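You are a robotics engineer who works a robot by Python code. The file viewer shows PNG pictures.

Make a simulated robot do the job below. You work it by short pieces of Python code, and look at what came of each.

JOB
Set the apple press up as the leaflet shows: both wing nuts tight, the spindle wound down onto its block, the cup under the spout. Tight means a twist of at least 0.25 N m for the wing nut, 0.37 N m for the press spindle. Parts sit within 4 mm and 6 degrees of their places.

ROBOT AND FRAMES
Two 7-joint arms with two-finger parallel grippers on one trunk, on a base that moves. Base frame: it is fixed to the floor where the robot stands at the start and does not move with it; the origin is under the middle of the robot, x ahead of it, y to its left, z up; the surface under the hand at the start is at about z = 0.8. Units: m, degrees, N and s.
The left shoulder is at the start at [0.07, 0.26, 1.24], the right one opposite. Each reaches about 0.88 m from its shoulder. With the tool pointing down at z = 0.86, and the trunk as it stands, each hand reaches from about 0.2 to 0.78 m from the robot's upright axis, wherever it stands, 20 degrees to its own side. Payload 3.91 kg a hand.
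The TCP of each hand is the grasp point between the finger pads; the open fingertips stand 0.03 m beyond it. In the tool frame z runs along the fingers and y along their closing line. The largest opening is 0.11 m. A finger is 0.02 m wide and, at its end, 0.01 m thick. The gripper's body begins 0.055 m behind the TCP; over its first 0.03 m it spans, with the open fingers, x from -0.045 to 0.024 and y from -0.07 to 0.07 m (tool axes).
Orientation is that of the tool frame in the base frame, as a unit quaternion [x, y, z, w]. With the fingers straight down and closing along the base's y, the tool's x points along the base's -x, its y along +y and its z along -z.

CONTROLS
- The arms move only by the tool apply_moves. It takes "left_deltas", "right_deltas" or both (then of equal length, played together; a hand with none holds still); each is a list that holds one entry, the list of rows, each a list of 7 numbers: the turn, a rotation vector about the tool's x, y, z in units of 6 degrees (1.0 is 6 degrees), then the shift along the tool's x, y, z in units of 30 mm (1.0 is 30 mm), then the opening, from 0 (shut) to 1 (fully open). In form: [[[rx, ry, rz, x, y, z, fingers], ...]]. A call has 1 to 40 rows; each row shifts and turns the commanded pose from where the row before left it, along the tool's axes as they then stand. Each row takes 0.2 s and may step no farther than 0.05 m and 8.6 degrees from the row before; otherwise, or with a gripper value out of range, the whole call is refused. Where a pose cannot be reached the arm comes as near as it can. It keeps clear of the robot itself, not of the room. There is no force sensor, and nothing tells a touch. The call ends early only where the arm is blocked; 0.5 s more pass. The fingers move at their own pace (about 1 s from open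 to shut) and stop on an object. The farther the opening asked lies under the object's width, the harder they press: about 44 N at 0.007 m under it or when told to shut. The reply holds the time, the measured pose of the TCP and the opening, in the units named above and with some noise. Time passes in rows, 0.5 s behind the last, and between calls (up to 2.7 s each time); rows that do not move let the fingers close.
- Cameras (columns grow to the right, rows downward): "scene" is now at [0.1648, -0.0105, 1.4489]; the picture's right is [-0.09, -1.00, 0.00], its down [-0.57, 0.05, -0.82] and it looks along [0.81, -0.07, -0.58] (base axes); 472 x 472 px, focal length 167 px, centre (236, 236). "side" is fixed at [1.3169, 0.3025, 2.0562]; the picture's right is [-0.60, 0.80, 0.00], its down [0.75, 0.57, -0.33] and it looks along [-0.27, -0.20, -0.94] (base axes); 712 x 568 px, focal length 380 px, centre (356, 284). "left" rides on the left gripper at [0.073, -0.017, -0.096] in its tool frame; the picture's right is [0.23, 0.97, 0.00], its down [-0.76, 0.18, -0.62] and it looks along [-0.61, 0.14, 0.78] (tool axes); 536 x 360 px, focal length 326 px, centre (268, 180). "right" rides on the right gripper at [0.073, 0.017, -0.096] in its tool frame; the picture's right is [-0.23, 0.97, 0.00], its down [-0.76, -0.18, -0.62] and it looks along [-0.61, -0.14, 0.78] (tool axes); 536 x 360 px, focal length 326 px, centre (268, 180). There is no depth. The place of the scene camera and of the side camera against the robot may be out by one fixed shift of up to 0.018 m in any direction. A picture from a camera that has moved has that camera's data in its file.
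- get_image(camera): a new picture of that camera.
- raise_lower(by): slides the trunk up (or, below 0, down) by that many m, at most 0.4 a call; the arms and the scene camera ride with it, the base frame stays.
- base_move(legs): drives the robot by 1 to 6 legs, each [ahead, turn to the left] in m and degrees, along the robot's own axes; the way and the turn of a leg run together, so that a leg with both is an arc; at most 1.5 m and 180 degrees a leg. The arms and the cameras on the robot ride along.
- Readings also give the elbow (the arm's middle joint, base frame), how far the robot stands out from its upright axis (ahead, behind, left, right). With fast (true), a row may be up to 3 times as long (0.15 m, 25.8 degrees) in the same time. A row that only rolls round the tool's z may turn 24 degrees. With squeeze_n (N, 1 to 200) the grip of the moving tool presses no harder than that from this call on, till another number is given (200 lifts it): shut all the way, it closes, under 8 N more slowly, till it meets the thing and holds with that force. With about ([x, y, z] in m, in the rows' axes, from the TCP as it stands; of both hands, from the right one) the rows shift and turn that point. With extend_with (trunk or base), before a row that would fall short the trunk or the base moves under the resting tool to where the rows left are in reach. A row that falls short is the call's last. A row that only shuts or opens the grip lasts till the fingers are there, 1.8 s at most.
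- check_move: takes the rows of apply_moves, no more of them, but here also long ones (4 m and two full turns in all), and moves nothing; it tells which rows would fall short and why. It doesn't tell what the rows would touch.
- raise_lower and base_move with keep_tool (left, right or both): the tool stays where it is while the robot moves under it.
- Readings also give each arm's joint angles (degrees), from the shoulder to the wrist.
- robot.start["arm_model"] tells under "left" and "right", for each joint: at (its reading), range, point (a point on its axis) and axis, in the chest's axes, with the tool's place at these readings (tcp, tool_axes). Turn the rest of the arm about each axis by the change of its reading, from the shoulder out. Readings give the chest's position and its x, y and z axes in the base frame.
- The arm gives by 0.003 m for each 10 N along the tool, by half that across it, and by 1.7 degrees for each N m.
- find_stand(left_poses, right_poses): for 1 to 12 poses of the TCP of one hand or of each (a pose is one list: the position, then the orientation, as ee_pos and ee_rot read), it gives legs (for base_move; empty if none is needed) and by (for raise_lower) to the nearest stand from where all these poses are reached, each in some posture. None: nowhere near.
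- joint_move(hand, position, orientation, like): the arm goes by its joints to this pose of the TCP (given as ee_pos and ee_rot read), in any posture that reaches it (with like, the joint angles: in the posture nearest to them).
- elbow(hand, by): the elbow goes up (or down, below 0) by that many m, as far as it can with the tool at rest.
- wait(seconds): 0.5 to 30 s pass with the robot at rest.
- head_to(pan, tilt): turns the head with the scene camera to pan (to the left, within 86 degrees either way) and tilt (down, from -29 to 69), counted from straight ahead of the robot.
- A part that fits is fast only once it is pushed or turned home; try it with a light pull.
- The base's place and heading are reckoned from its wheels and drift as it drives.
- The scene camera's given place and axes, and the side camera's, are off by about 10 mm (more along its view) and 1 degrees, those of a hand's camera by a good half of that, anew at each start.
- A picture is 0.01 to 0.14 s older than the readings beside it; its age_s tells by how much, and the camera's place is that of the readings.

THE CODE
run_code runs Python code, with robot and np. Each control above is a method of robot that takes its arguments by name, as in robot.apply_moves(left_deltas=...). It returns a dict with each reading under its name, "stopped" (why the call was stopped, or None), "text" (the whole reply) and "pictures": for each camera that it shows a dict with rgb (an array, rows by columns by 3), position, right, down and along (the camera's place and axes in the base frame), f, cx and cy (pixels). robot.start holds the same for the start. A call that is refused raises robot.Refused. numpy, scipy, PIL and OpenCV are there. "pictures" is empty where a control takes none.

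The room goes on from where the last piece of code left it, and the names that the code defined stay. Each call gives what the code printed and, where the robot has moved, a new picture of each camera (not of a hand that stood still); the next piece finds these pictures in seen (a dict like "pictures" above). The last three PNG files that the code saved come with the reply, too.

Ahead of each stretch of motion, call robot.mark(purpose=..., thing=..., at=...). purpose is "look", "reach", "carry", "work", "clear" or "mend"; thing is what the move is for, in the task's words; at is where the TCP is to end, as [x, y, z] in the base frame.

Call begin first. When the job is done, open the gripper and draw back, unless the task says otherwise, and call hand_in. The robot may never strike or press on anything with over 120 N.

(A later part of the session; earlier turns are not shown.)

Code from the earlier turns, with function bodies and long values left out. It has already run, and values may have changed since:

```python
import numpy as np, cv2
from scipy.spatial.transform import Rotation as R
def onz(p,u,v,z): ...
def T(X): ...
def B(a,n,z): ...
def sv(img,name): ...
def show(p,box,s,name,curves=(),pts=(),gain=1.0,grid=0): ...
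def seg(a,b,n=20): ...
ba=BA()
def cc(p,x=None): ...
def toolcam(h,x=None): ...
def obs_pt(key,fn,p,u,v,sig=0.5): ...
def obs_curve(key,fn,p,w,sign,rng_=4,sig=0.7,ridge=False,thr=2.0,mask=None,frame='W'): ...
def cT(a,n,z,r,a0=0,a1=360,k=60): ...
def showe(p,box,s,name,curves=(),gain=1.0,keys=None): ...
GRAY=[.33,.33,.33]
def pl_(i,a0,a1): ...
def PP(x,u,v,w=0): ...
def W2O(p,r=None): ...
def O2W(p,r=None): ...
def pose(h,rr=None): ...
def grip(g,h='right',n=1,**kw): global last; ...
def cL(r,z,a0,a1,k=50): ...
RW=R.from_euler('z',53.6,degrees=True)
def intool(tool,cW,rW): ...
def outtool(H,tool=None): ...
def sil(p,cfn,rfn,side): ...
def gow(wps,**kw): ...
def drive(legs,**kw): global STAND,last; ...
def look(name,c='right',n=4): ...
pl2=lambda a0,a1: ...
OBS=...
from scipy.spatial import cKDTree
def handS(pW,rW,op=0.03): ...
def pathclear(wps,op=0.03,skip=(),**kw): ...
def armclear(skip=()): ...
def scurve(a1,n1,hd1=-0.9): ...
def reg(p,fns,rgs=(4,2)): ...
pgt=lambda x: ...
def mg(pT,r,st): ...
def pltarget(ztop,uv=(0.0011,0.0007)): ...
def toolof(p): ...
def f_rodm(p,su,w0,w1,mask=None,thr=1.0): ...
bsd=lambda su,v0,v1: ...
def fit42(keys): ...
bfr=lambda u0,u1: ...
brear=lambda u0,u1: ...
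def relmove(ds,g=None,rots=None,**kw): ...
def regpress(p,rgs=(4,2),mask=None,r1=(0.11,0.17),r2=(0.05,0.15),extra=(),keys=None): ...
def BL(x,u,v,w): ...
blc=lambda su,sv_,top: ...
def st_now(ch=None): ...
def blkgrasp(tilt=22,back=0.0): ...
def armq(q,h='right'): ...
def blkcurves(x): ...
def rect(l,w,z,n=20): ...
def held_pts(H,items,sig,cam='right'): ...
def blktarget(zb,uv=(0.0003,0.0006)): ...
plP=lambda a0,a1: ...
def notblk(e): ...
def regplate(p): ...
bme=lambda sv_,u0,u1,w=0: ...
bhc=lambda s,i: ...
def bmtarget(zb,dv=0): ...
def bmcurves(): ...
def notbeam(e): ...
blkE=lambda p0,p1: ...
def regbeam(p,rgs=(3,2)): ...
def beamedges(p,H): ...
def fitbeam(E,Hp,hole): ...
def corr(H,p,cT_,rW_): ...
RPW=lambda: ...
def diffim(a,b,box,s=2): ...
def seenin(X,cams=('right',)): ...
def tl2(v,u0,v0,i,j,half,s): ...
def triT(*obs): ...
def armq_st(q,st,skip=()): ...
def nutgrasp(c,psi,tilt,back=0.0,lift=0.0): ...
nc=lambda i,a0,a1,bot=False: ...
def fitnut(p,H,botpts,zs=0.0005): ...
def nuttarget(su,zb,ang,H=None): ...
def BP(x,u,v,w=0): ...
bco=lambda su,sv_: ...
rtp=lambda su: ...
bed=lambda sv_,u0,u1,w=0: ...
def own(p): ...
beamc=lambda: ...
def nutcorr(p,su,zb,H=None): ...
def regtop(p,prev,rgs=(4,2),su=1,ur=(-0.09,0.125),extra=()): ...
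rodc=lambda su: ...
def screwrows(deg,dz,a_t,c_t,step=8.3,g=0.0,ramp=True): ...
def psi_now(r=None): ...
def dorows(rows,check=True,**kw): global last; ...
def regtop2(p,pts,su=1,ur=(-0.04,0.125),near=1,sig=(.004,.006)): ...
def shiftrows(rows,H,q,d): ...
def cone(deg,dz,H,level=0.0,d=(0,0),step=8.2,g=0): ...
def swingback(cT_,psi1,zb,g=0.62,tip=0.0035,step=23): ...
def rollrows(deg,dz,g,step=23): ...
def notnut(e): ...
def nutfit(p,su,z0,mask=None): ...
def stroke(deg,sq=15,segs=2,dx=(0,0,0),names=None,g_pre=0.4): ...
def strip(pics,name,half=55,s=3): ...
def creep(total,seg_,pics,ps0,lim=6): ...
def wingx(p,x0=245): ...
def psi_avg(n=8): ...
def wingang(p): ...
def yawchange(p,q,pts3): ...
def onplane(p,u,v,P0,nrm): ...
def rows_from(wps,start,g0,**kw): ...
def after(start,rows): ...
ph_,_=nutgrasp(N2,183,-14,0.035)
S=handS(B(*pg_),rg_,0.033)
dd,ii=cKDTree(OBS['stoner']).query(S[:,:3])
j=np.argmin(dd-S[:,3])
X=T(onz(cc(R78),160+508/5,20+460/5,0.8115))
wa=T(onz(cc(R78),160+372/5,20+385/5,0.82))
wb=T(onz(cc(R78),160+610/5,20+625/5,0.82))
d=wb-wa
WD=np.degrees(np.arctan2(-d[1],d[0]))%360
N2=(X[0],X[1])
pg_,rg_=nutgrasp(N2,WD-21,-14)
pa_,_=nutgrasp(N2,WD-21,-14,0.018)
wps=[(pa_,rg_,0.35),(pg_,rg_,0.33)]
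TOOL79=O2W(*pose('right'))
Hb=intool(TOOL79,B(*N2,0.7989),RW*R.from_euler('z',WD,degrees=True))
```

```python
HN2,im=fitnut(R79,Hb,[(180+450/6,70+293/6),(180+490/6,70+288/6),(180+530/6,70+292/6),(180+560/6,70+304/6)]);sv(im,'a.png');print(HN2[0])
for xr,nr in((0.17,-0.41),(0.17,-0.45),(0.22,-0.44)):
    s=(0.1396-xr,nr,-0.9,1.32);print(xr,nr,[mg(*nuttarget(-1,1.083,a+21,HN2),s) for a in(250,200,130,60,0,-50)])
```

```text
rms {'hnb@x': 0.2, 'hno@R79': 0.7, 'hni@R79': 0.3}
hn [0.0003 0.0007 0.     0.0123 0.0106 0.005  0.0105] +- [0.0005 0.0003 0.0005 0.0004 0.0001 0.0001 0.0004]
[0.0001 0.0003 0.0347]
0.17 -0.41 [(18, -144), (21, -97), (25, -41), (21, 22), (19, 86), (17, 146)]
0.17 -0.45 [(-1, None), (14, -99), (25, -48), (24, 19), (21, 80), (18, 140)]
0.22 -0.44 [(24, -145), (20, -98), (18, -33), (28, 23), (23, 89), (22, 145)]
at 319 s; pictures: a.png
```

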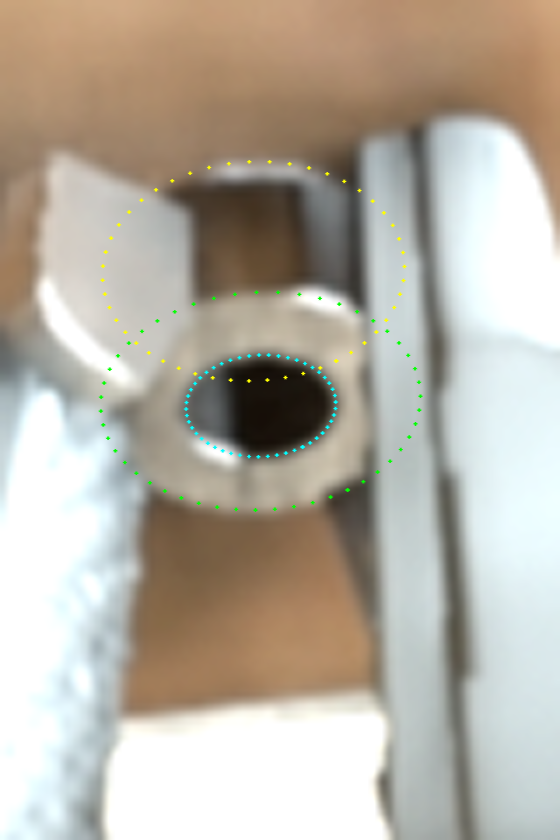

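```python
s0=st_now();pt_,rt_=nuttarget(-1,1.125,273,HN2)
robot.mark(purpose='carry',thing='second wing nut',at=[float(v) for v in W2O(B(*nuttarget(-1,1.083,273,HN2)[0]))])
pe=(s0[0]+0.2+(pt_[0]-0.1396),s0[1]+0.43+pt_[1],pt_[2])
wps=[((1.2,0.191,0.88),rg_,0),((1.21,0.19,0.96),rg_,0),((1.235,0.19,1.07),rg_,0),(pe,rt_,0)];print(pathclear(wps,skip=('wn2',)))
gow(wps,v=0.035,w=8.4,rnd=0.025);armclear(skip=('wn2',))
OBS.pop('wn2')
legs=scurve(0.1396-0.2,-0.43);print(legs)
drive(legs)
look('R80',n=6);look('D80','side')
print(outtool(HN2))
showe(R80,(100,0,536,260),2.7,'a.png',[rodc(-1),beamc()],gain=1.3)
```

```text
[(0.016, 'stoner'), (0.021, 'table'), (0.028, 'apple'), (0.075, 'holder')]
right 17 rows; err mm [ 0.4 -0.2 -0.9] deg [-0.24  0.04 -0.01]
t 322.5 stopped None base [0.633, 0.6876, 50.8] chest 1.3195
  left T [ 1.6601 -0.7443  1.2271] [-0.026, 0.975, 0.065, 0.211] open 0.1099 q [-33.8, 129.7, 37.5, 119.2, -46.7, 13.2, 108.1]
  right T [1.3133 0.243  1.1585] [0.465, 0.877, -0.059, 0.107] open 0.0186 q [2.9, 136.4, -47.2, 120.0, -42.1, 11.7, -145.7]
elbow [1.1813 0.0726 1.5785] wrist [1.3342 0.1618 1.3416] arm [(0.296, 'apple'), (0.329, 'stoner')] hand [(0.155, 'stoner'), (0.173, 'apple'), (0.257, 'holder')]
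[[-0.5892, 5.68], [-0.5892, -5.38]]
stand 12 at [-0.064  -0.4405] heading -1.1 stopped None t 329.2
(array([0.1367, 0.2415, 1.1245]), array([ -0.1676,  -0.0187, -86.9764]))
at 329 s; pictures: scene, right, left, side, a.png
```

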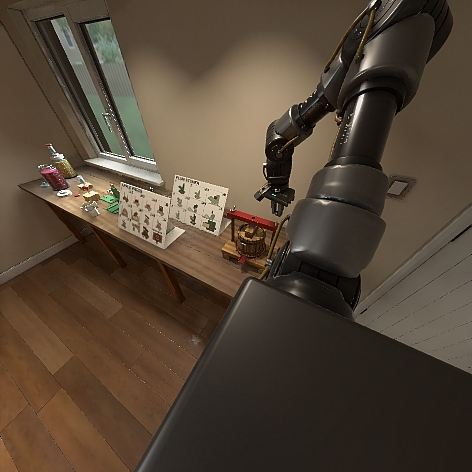

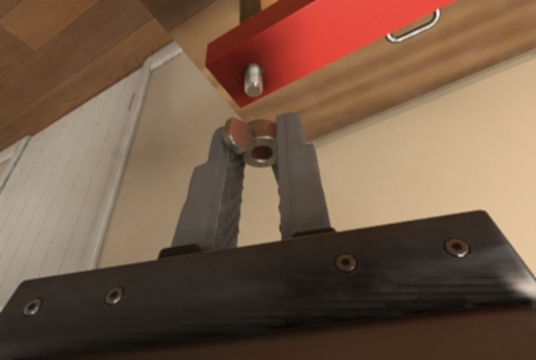

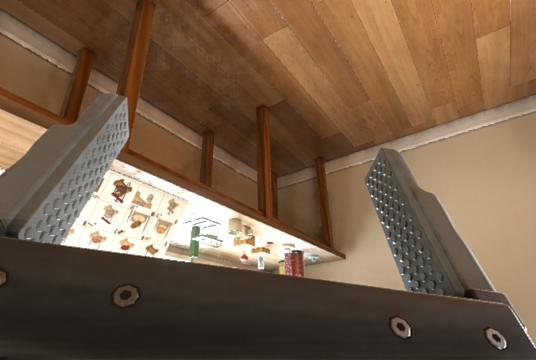

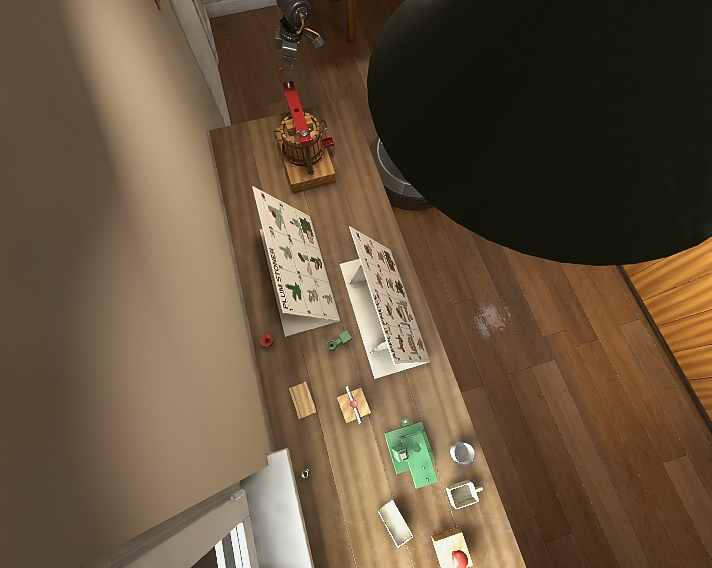

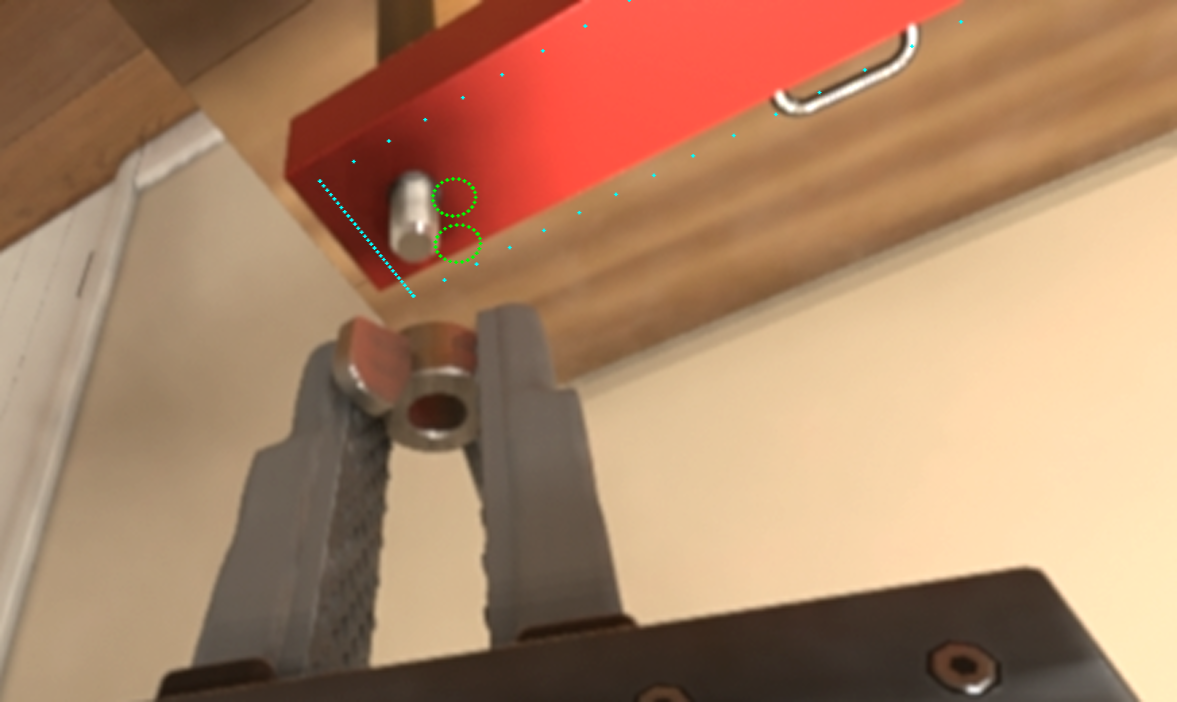

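```python
ba.add('vR80',np.zeros(6),[.001]*3+[.0025]*3)
for k in [k for k in ba.obs if k.endswith('@R62')]: pass
ba.add('bm2',ba.x['bm2'].copy(),[.0005,.0004,.003,.0003,.0003,.0003])
obs_pt('rt-',rtp(-1),R80,100+415/2.7,244.5/2.7,0.5);obs_pt('bc2',bco(-1,-1),R80,100+286/2.7,177/2.7,1.0);obs_pt('bc3',bco(-1,1),R80,100+381/2.7,291/2.7,1.0)
ba.solve(['st12','vR80'],own(R80))
def notnut(e): return ~((e[:,0]>215)&(e[:,0]<292)&(e[:,1]>108))
rodsil=lambda p,su,w0,w1,r:(lambda rg:[obs_curve(f'rs{sd_}',sil(p,lambda x:PP(x,su*0.1083,0,np.linspace(w0,w1,10)),lambda x:r,sd_),p,[1,-2,0],0,rg,thr=1,mask=notnut) for sd_ in(-1,1)])
for rg in(3,2):
    obs_curve('bedr',bed(1,-0.10,-0.02),R80,[1,-2,0],0,rg,mask=notnut);obs_curve('bedf',bed(-1,-0.125,-0.07,-0.0235),R80,[1,-2,0],0,rg);obs_curve('bedt',bed(-1,-0.125,-0.07),R80,[1,0,0],0,rg)
    obs_curve('bend',lambda x:BP(x,-x['bm2'][3],np.linspace(-0.016,0.016,20)),R80,[1,-2,0],0,rg);rodsil(R80,-1,0.203,0.213,0.0048)(rg)
    ba.solve(['st12','vR80','bm2'],own(R80),verbose=rg==2)
ba.p('st12','vR80','bm2');print(outtool(HN2,toolof(R80)),rtp(-1)(ba.x))
showe(R80,(190,0,330,130),8,'a.png',[rodc(-1),beamc(),rtp(-1)(ba.x)[None]],gain=1.3)
```

```text
rms {'rt-@R80': 1.2, 'bc2@R80': 1.7, 'bc3@R80': 1.3}
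rms {'rt-@R80': 0.7, 'bc2@R80': 0.7, 'bc3@R80': 0.7, 'bedr@R80': 0.3, 'bedf@R80': 0.3, 'bedt@R80': 0.7, 'bend@R80': 0.1, 'rs-1@R80': 1.1, 'rs1@R80': 1.3}
st12 [-0.0069  0.0073  0.0308] +- [0.0033 0.0015 0.0046]
vR80 [ 0.     -0.0001  0.0001 -0.0001 -0.0003 -0.0004] +- [0.001  0.0008 0.0009 0.0023 0.0025 0.0024]
bm2 [0.0007 0.0003 0.0016 0.1306 0.1984 0.2154] +- [0.0003 0.0003 0.0026 0.0003 0.0003 0.0003]
(array([0.1441, 0.2465, 1.1234]), array([ -0.3391,   0.179 , -86.7164])) [0.1396 0.2484 1.0833]
at 329 s; pictures: a.png
```

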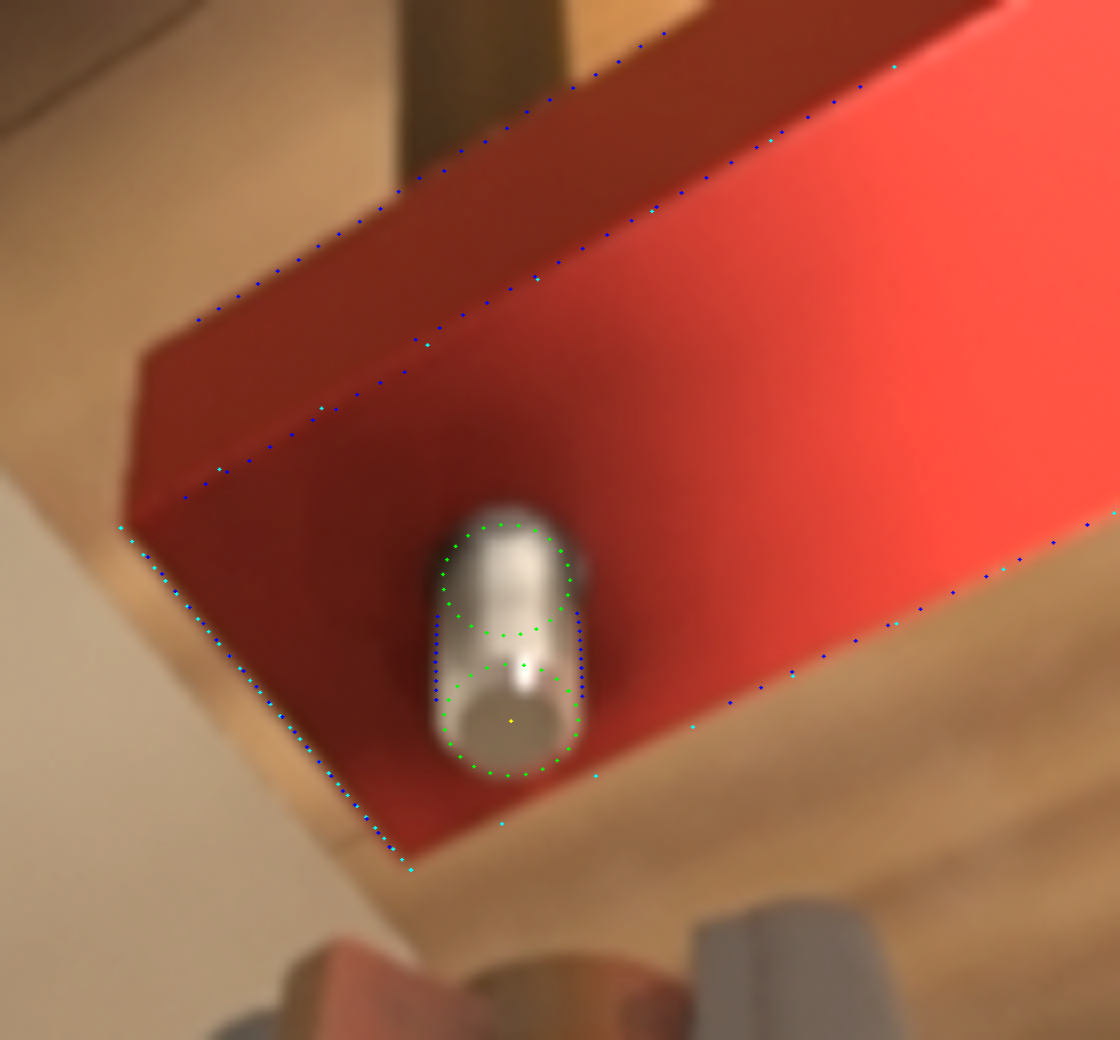

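```python
d,q=nutcorr(R80,-1,1.0833+0.0035,HN2);print(d,q.as_rotvec(degrees=True))
relmove([(d[0],d[1],-0.015),d],rots=[q,q],v=0.009,rnd=0.004)
look('R81',n=6)
def regfar(p,prev):
    ba.add('v'+p['name'],ba.x['v'+prev['name']],[.0012]*3+[.002]*3)
    for rg in(4,2):
        obs_curve('bedr',bed(1,-0.08,0.02),p,[1,-2,0],0,rg,mask=notnut);obs_curve('bedf',bed(-1,-0.125,-0.03,-0.0235),p,[1,-2,0],0,rg,mask=notnut);obs_curve('bedt',bed(-1,-0.125,-0.03),p,[1,0,0],0,rg,mask=notnut)
        obs_curve('bend',lambda x:BP(x,-x['bm2'][3],np.linspace(-0.018,0.0,20)),p,[1,-2,0],0,rg,mask=notnut);obs_curve('bhc',lambda x:BP(x,*cL(0.0087,0,0,355,40).T),p,[1,0,0],0,rg)
        obs_curve('bcv',lambda x:BP(x,-x['bm2'][3],-0.019,np.linspace(-0.021,-0.002,12)),p,[1,-2,0],0,rg)
        ba.solve(['v'+p['name']],own(p),verbose=rg==2)
    ba.p('v'+p['name'])
regfar(R81,R80);print(outtool(HN2,toolof(R81)),rtp(-1)(ba.x))
showe(R81,(180,0,500,220),3.5,'a.png',[rodc(-1),beamc()],gain=1.3)
```

```text
[-0.0047  0.002  -0.0366] [ 0.3316 -0.1051  0.    ]
right 6 rows; err mm [-0.6  2.1 -0.5] deg [0.05 0.11 0.07]
t 330.8 stopped None base [-0.0745, -0.2582, 50.9] chest 1.3202
  left T [ 0.4779 -0.7511  1.2276] [-0.028, 0.975, 0.065, 0.21] open 0.1099 q [-33.8, 129.7, 37.5, 119.2, -46.7, 13.2, 108.1]
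  right T [0.1297 0.2377 1.1204] [0.464, 0.878, -0.055, 0.106] open 0.0186 q [2.5, 131.8, -49.5, 120.3, -40.9, 6.4, -145.6]
rms {'bedr@R81': 0.1, 'bedf@R81': 0.5, 'bedt@R81': 0.6, 'bend@R81': 0.2, 'bhc@R81': 0.4, 'bcv@R81': 0.2}
vR81 [ 0.0001 -0.001  -0.0009 -0.0002  0.0008 -0.0035] +- [0.0004 0.0003 0.0002 0.0018 0.0018 0.0011]
(array([0.141 , 0.2477, 1.0873]), array([ -0.0234,  -0.0244, -86.6034])) [0.1396 0.2484 1.0833]
at 331 s; pictures: scene, right, side, a.png
```

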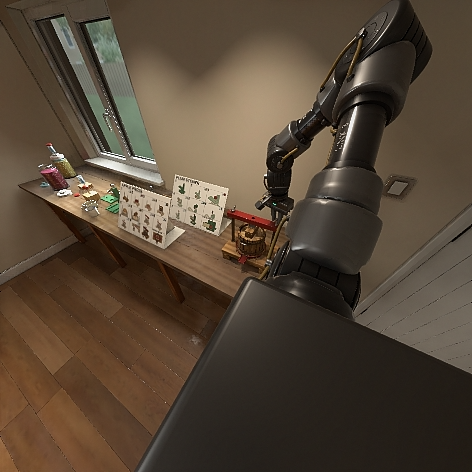

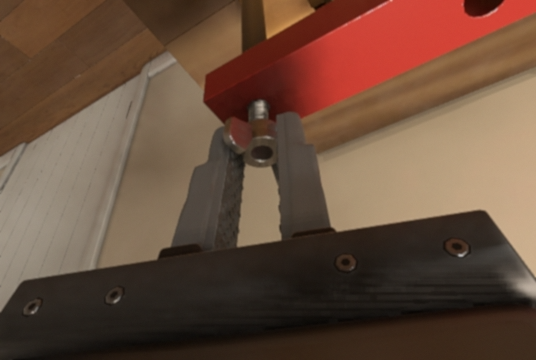

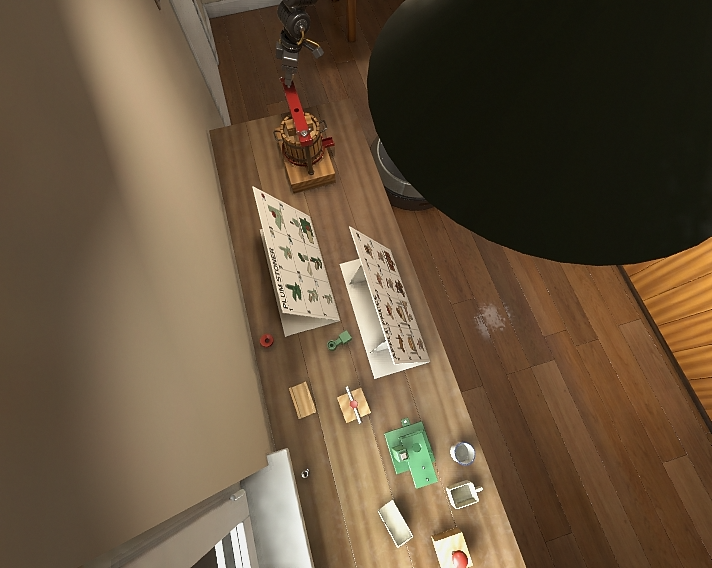

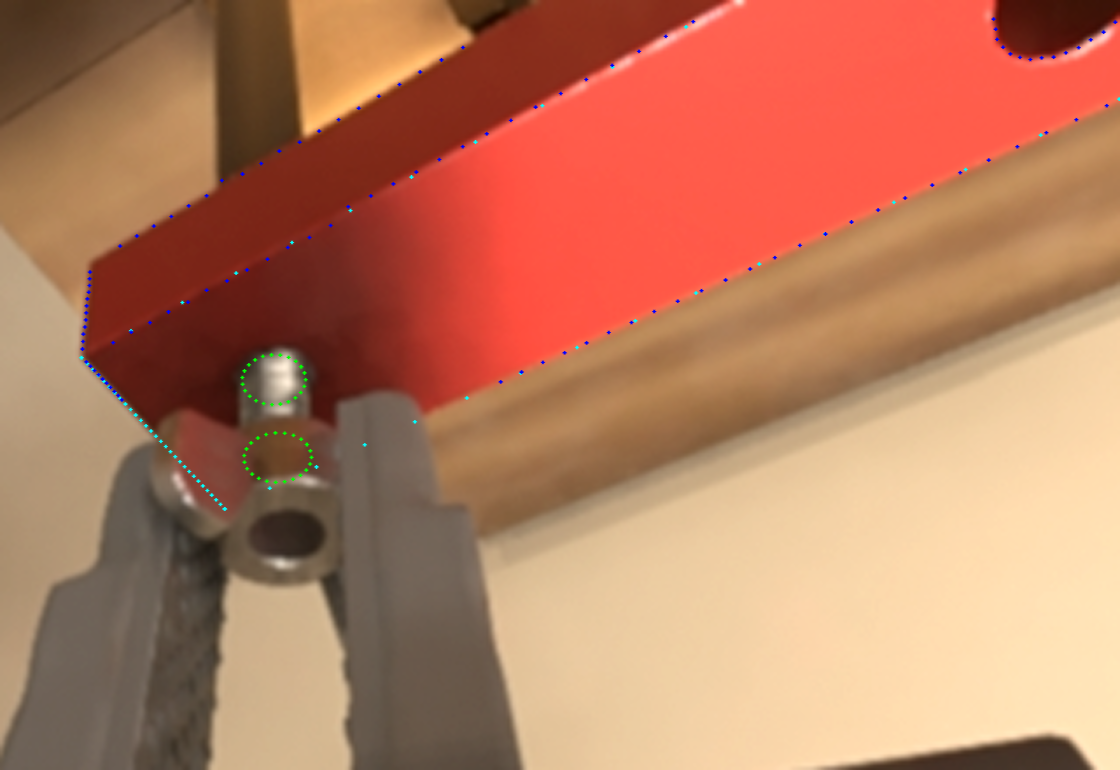

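```python
d,q=nutcorr(R81,-1,1.0833-0.003,HN2);print(d,q.as_rotvec(degrees=True))
relmove([(d[0],d[1],-0.002),d],v=0.002,rnd=0)
look('R82',n=6);regfar(R82,R81);print(outtool(HN2,toolof(R82)),rtp(-1)(ba.x))
sv(np.hstack([showe(R82,(215,80,305,215),6,None,[rodc(-1)],gain=1.5),diffim(R81,R82,(215,80,305,215),6)]),'a.png')
```

```text
[-0.0014  0.0007 -0.007 ] [ 0.0169  0.0256 -0.    ]
right 6 rows; err mm [ 0.6 -0.3  0.8] deg [-0.02  0.    0.03]
t 332.1 stopped None base [-0.0745, -0.2582, 50.9] chest 1.3202
  left T [ 0.4779 -0.7511  1.2275] [-0.028, 0.975, 0.065, 0.21] open 0.1099 q [-33.8, 129.7, 37.5, 119.2, -46.7, 13.2, 108.1]
  right T [0.1281 0.2394 1.1153] [0.464, 0.878, -0.055, 0.106] open 0.0186 q [2.3, 130.9, -49.9, 120.1, -40.7, 5.5, -145.8]
rms {'bedr@R82': 0.1, 'bedf@R82': 0.6, 'bedt@R82': 0.7, 'bend@R82': 0.2, 'bhc@R82': 0.3, 'bcv@R82': 0.2}
vR82 [-0.0007 -0.0002 -0.0016 -0.0004  0.0006 -0.0045] +- [0.0003 0.0003 0.0002 0.0018 0.0018 0.0011]
(array([0.1396, 0.2486, 1.0804]), array([ -0.0732,  -0.0927, -86.5294])) [0.1396 0.2484 1.0833]
at 332 s; pictures: scene, right, side, a.png
```

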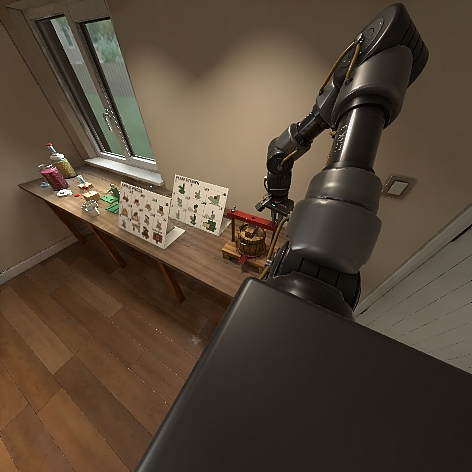

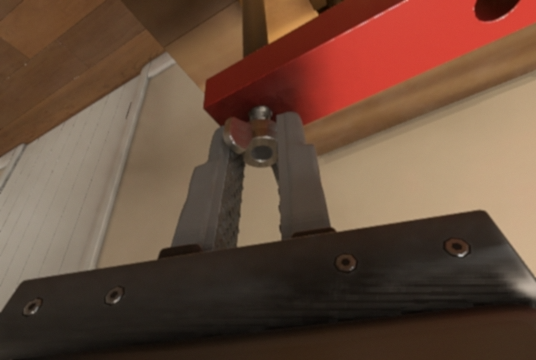

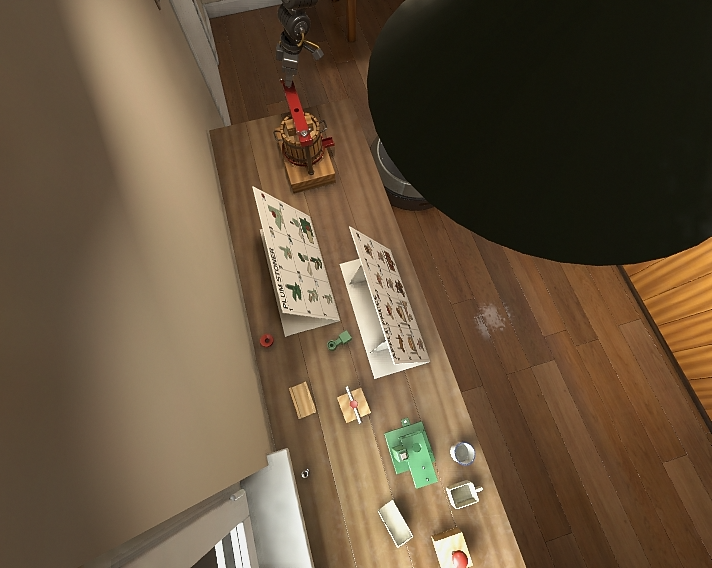

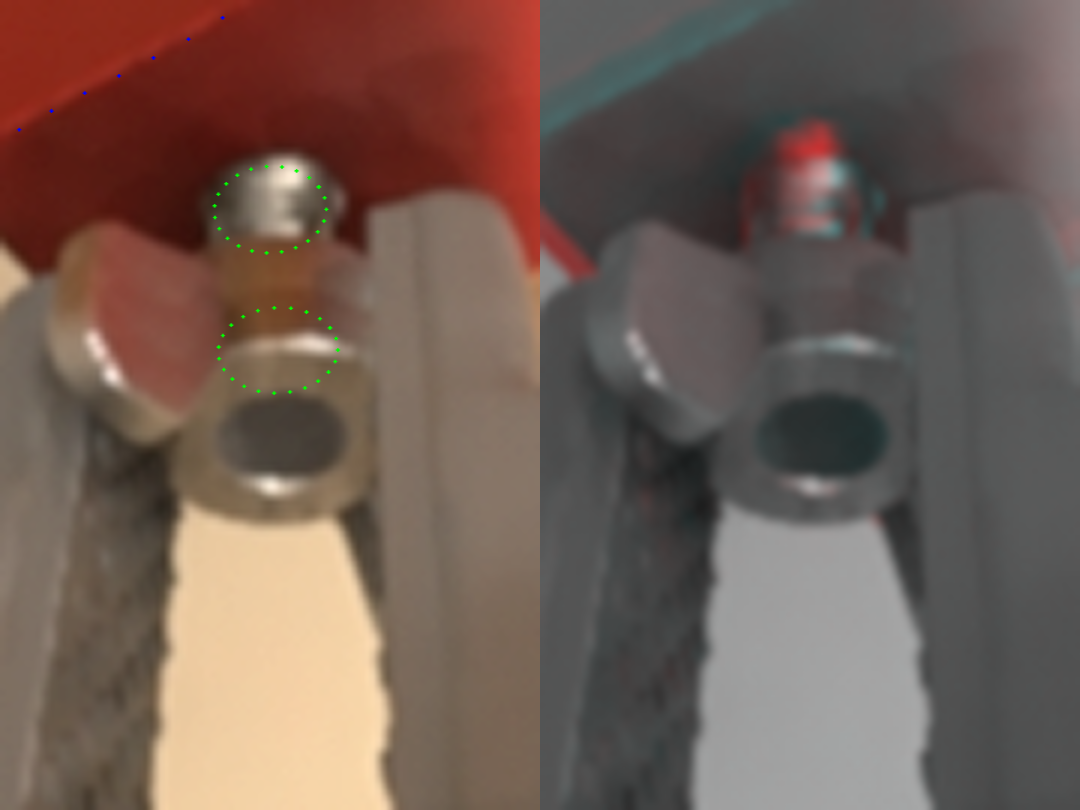

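```python
robot.mark(purpose='work',thing='second wing nut',at=[float(v) for v in W2O(B(0.1396,0.2484,1.10))])
relmove([(0,0,-0.0075)],v=0.003,rnd=0)
look('R83',n=6);regfar(R83,R82);print(outtool(HN2,toolof(R83)),outtool(HN2))
sv(np.hstack([showe(R83,(215,80,305,215),6,None,[rodc(-1)],gain=1.5),diffim(R82,R83,(215,80,305,215),6)]),'a.png')
```

```text
right 5 rows; err mm [-1.4  1.2  2.3] deg [ 0.01 -0.1   0.05]
t 333.2 stopped None base [-0.0745, -0.2582, 50.9] chest 1.3205
  left T [ 0.4778 -0.7527  1.2269] [-0.028, 0.975, 0.065, 0.21] open 0.1099 q [-33.8, 129.7, 37.5, 119.2, -46.7, 13.2, 108.1]
  right T [0.1283 0.2381 1.1096] [0.463, 0.878, -0.055, 0.107] open 0.0186 q [2.0, 130.1, -49.9, 120.0, -40.6, 4.7, -145.7]
rms {'bedr@R83': 0.1, 'bedf@R83': 0.2, 'bedt@R83': 0.7, 'bend@R83': 0.1, 'bhc@R83': 0.2, 'bcv@R83': 0.2}
vR83 [-0.0005 -0.0004 -0.0001  0.     -0.0001 -0.0029] +- [0.0003 0.0003 0.0002 0.0018 0.0018 0.0011]
(array([0.1399, 0.2481, 1.0755]), array([ -0.0386,  -0.0327, -86.5316])) (array([0.1397, 0.2463, 1.076 ]), array([  0.2151,  -0.1877, -86.6614]))
at 333 s; pictures: scene, right, side, a.png
```

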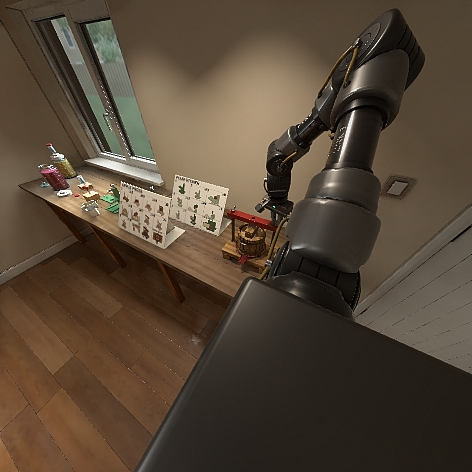

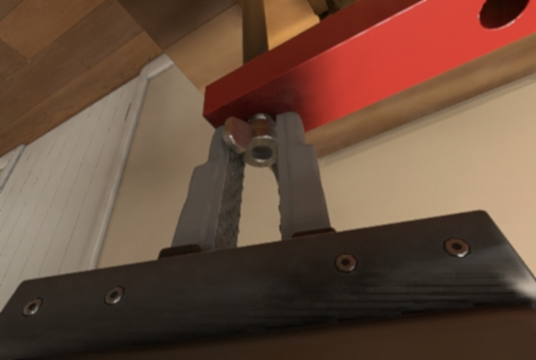

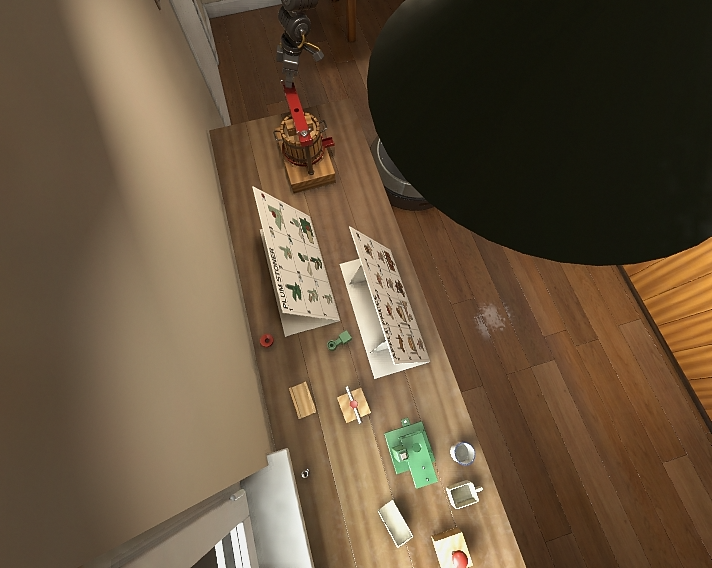

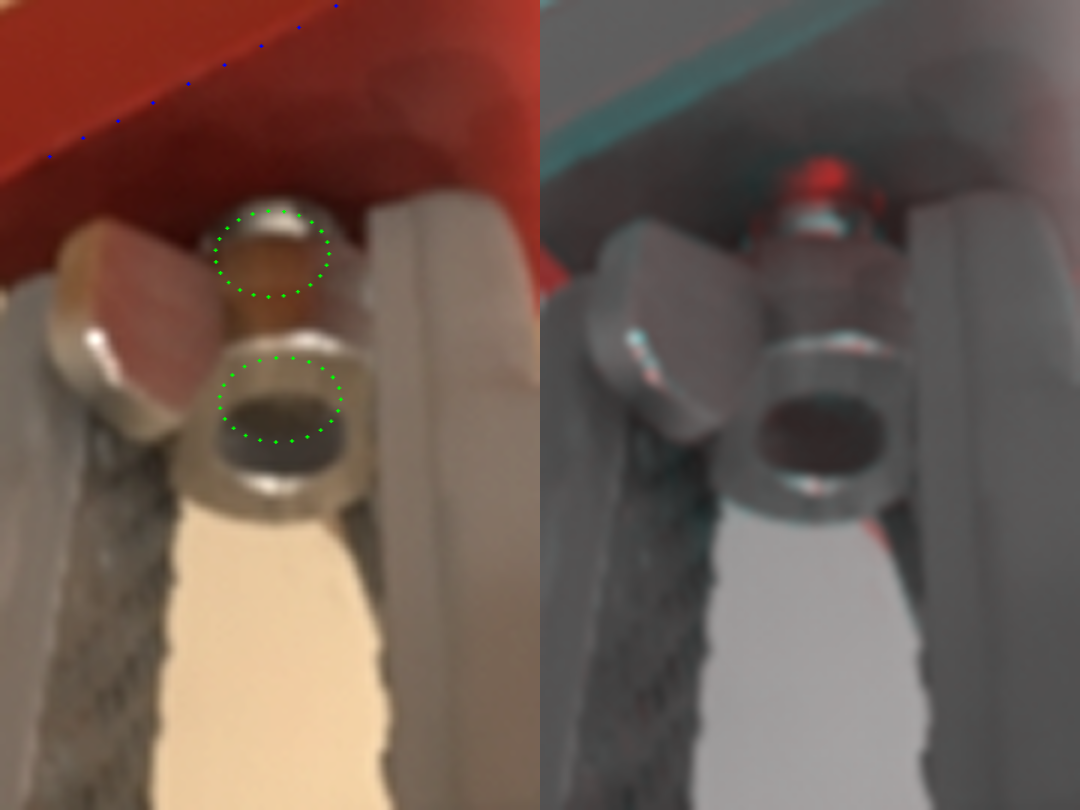

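```python
dorows(cone(305,-0.0008,HN2))
print(outtool(HN2))
look('R84',n=6)
showe(R84,(100,0,460,240),3,'a.png',[rodc(-1),beamc()],gain=1.3)
```

```text
39 rows T [0.1338 0.2418 1.1086] psi 307.7 open 0.0186 q [54.1, 120.8, -67.7, 120.5, -65.4, -1.2, 146.8] t 341.4
(array([0.139 , 0.2481, 1.0749]), array([  0.1353,   0.1408, -31.4078]))
at 341 s; pictures: scene, right, side, a.png
```

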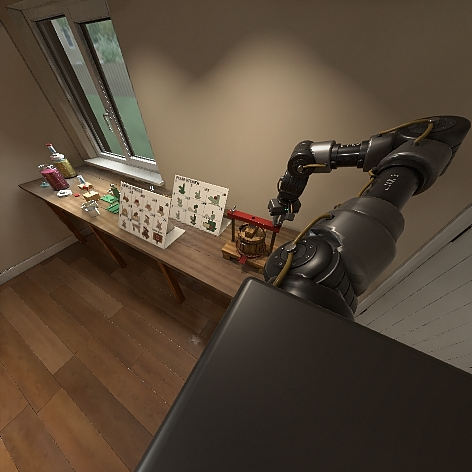

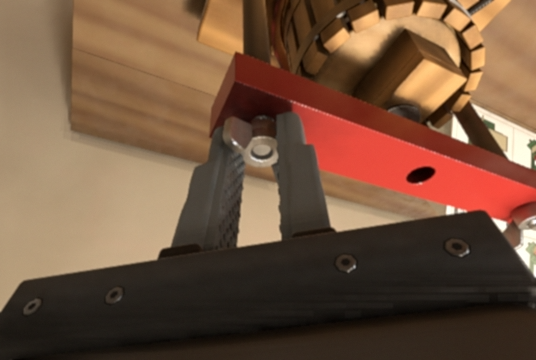

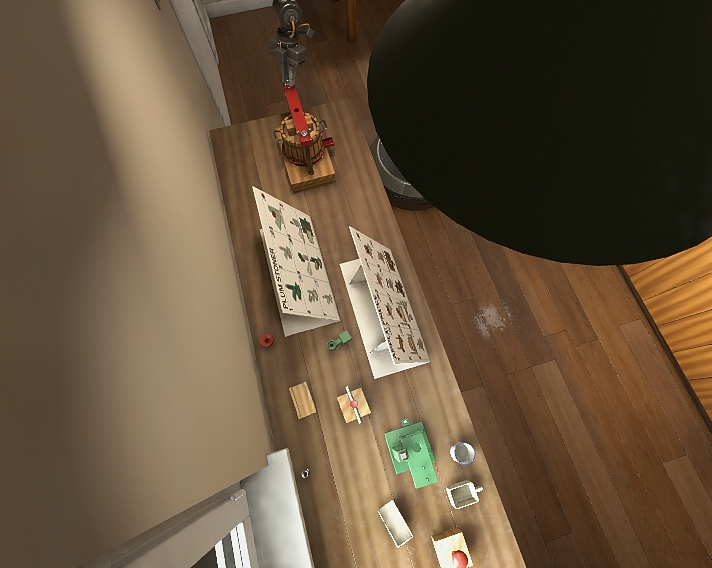

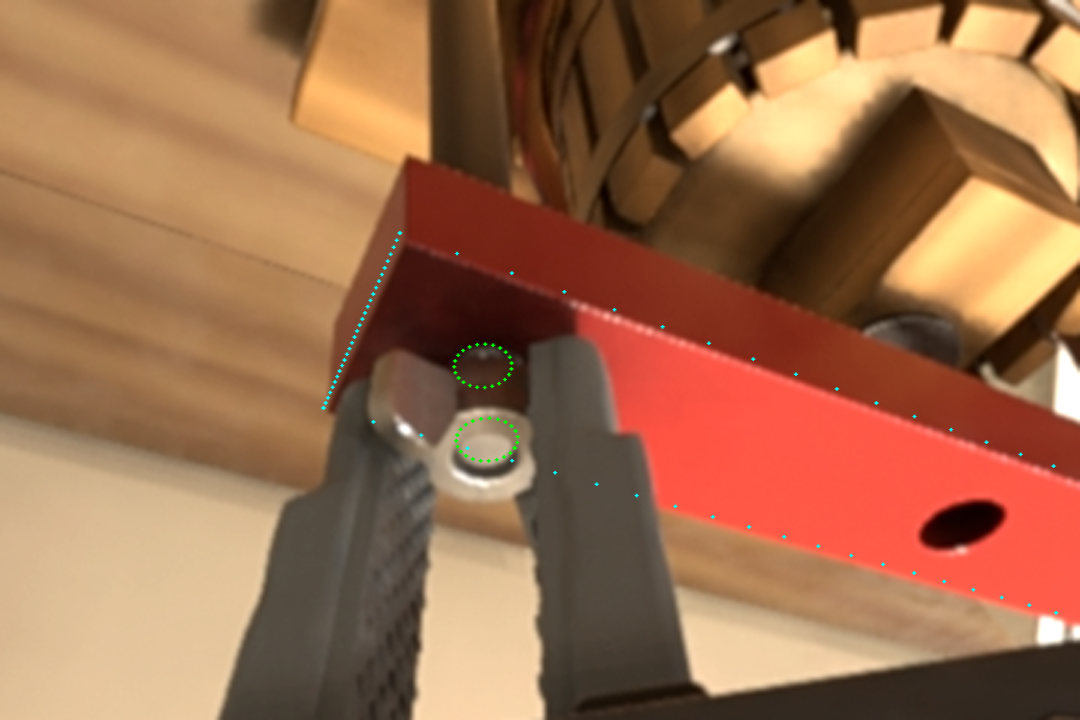

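```python
grip(0.62)
a_,b_=swingback((0.1394,0.2474),171,1.0742)
dorows(a_+b_)
look('R85',n=6)
showe(R85,(100,0,460,240),3,'a.png',[rodc(-1),beamc()],gain=1.3)
```

```text
opening 0.0679 stopped None T [0.1344 0.2427 1.1075]
13 rows T [0.14   0.246  1.1074] psi 171.37 open 0.0679 q [16.4, 124.6, -55.6, 110.5, -46.3, 19.6, -75.8] t 345.2
at 345 s; pictures: scene, right, side, a.png
```

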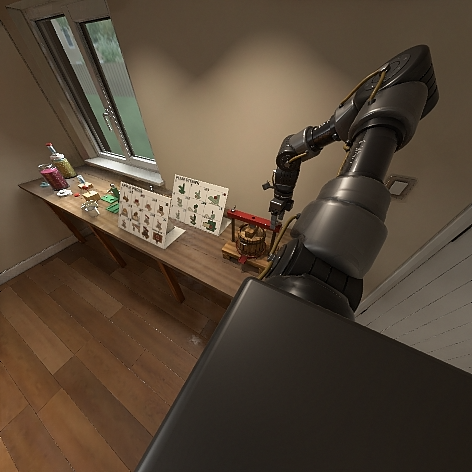

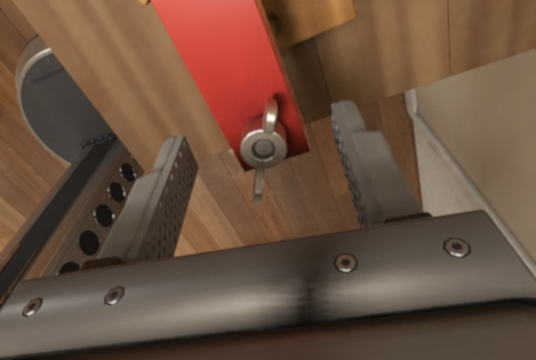

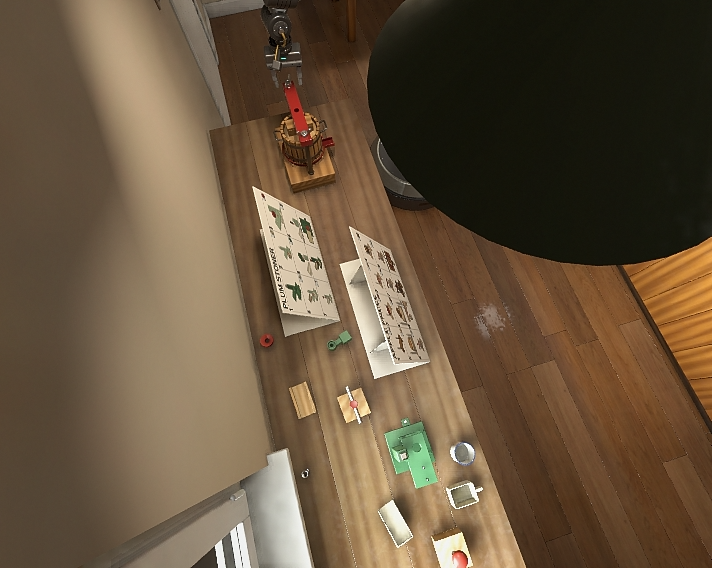

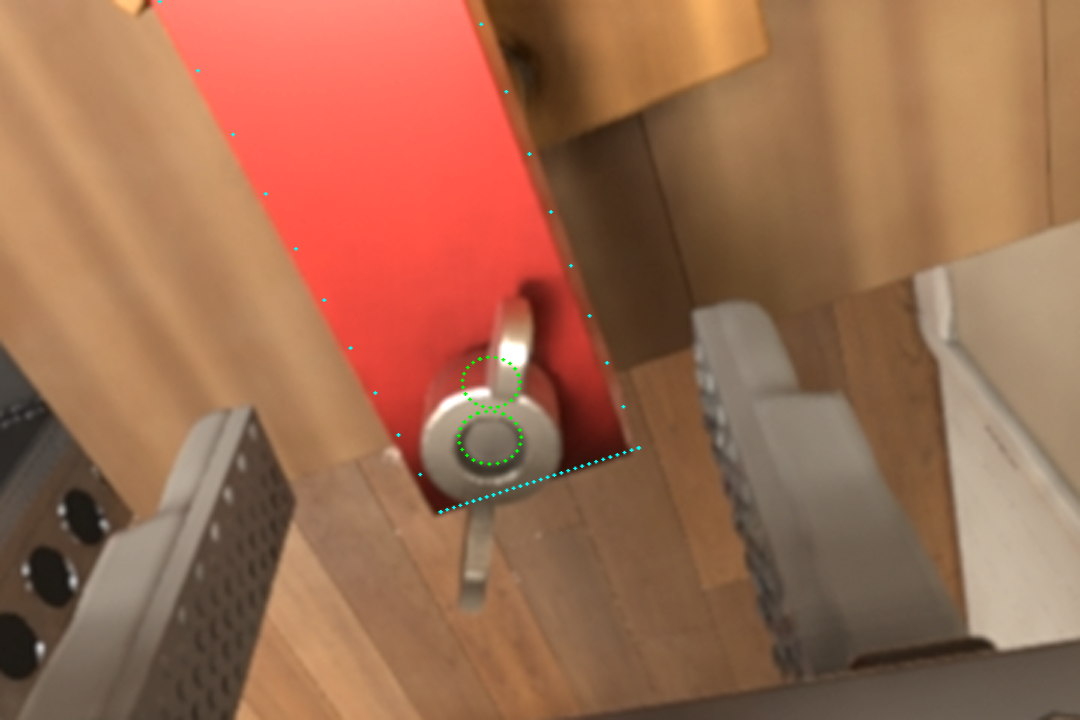

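```python
pics,ok=stroke(244,sq=30,segs=1,dx=(0,0.0015,0),g_pre=0.35)
if ok:
    grip(0.62);dorows(rollrows(-315,0,0.62));p2,ok=stroke(315,sq=30,segs=1,g_pre=0.35);pics+=p2
if ok:
    grip(0.62);dorows(rollrows(-225,0,0.62));p2,ok=stroke(225,sq=30,segs=1,g_pre=0.35);pics+=p2
strip(pics,'a.png')
```

```text
1 rows T [0.1398 0.2482 1.107 ] psi 170.77 open 0.0388 q [16.5, 124.5, -55.7, 110.1, -46.3, 19.8, -75.5] t 346.0
opening 0.0185 stopped None T [0.1394 0.2478 1.1066]
13 rows T [0.1385 0.2475 1.1052] psi 286.78 open 0.0185 q [40.9, 116.0, -58.1, 108.2, -70.5, 14.0, 162.8] t 351.1
opening 0.0682 stopped None T [0.1389 0.2476 1.1055]
15 rows T [0.1392 0.2488 1.1064] psi 242.09 open 0.0682 q [7.9, 127.9, -56.9, 110.6, -35.8, 21.5, -144.2] t 356.4
1 rows T [0.1388 0.2488 1.1055] psi 242.06 open 0.0407 q [7.9, 127.8, -57.0, 110.6, -35.8, 21.4, -144.2] t 357.5
opening 0.0185 stopped None T [0.1388 0.2487 1.1063]
16 rows T [0.139  0.2483 1.1047] psi 286.88 open 0.0185 q [40.1, 115.8, -57.9, 108.0, -70.2, 14.0, 162.8] t 362.4
opening 0.0678 stopped None T [0.1391 0.2488 1.1047]
11 rows T [0.1389 0.2484 1.1048] psi 152.12 open 0.0678 q [17.7, 123.6, -56.0, 109.8, -47.6, 19.5, -57.4] t 365.8
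1 rows T [0.139  0.2488 1.105 ] psi 152.13 open 0.0398 q [17.6, 123.6, -55.9, 109.7, -47.7, 19.6, -57.4] t 366.9
opening 0.0184 stopped None T [0.1395 0.2489 1.1053]
12 rows T [0.1394 0.2473 1.104 ] psi 286.79 open 0.0184 q [40.4, 115.8, -58.4, 108.1, -69.8, 13.8, 162.9] t 371.0
at 371 s; pictures: scene, right, side, a.png
```

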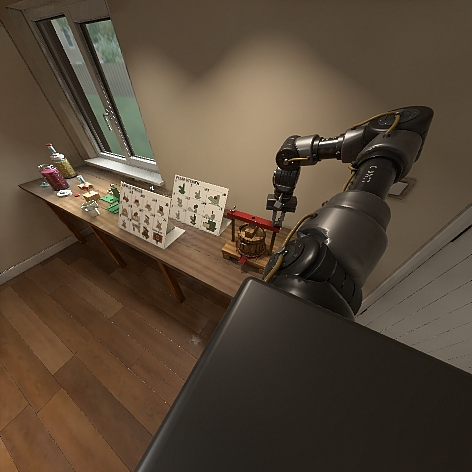

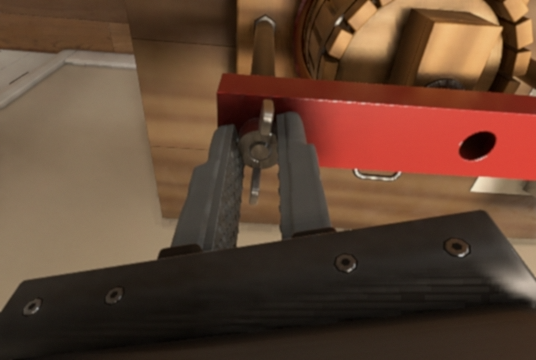

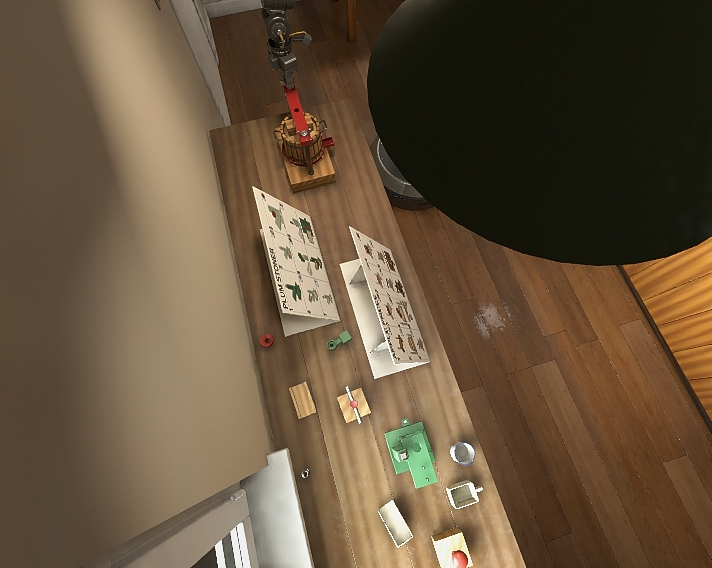

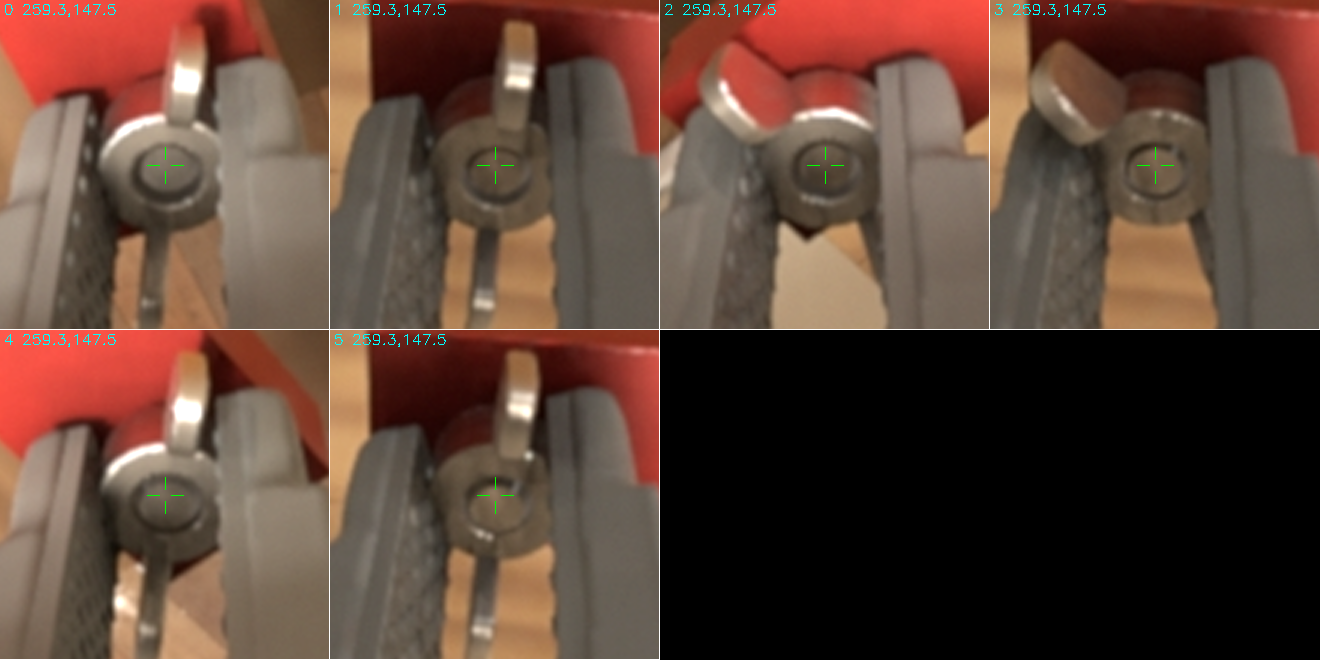

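```python
grip(0.62);dorows(rollrows(-315,0,0.62));pics,ok=stroke(315,sq=30,segs=1,g_pre=0.35)
if ok:
    grip(0.62);dorows(rollrows(-225,0,0.62));p2,ok=stroke(225,sq=30,segs=2,g_pre=0.35);pics+=p2
strip(pics,'a.png')
```

```text
opening 0.0684 stopped None T [0.1396 0.2484 1.1041]
15 rows T [0.1401 0.2494 1.1037] psi 242.29 open 0.0684 q [8.4, 127.5, -57.0, 110.6, -36.0, 21.1, -144.5] t 375.3
1 rows T [0.1396 0.2492 1.104 ] psi 241.89 open 0.0403 q [8.4, 127.6, -57.0, 110.7, -36.1, 21.1, -144.1] t 376.4
opening 0.0188 stopped None T [0.1394 0.2491 1.1041]
16 rows T [0.1389 0.2486 1.1032] psi 287.1 open 0.0188 q [40.5, 115.8, -58.3, 108.0, -70.0, 13.9, 162.5] t 381.2
opening 0.0686 stopped None T [0.1387 0.2487 1.1029]
11 rows T [0.1399 0.2497 1.1018] psi 152.15 open 0.0686 q [18.1, 123.3, -56.2, 109.6, -47.6, 19.4, -57.6] t 384.9
1 rows T [0.1391 0.2494 1.1016] psi 152.29 open 0.0406 q [17.7, 123.3, -55.9, 109.7, -48.0, 19.3, -57.6] t 386.0
opening 0.0183 stopped None T [0.1393 0.2492 1.1016]
7 rows T [0.1386 0.2491 1.1011] psi 39.45 open 0.0183 q [30.0, 119.1, -56.9, 109.1, -60.2, 16.1, 52.3] t 389.4
7 rows T [0.1393 0.2485 1.1004] psi 287.06 open 0.0183 q [40.2, 115.6, -58.5, 107.9, -69.7, 13.9, 162.6] t 391.1
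at 391 s; pictures: scene, side, a.png
```

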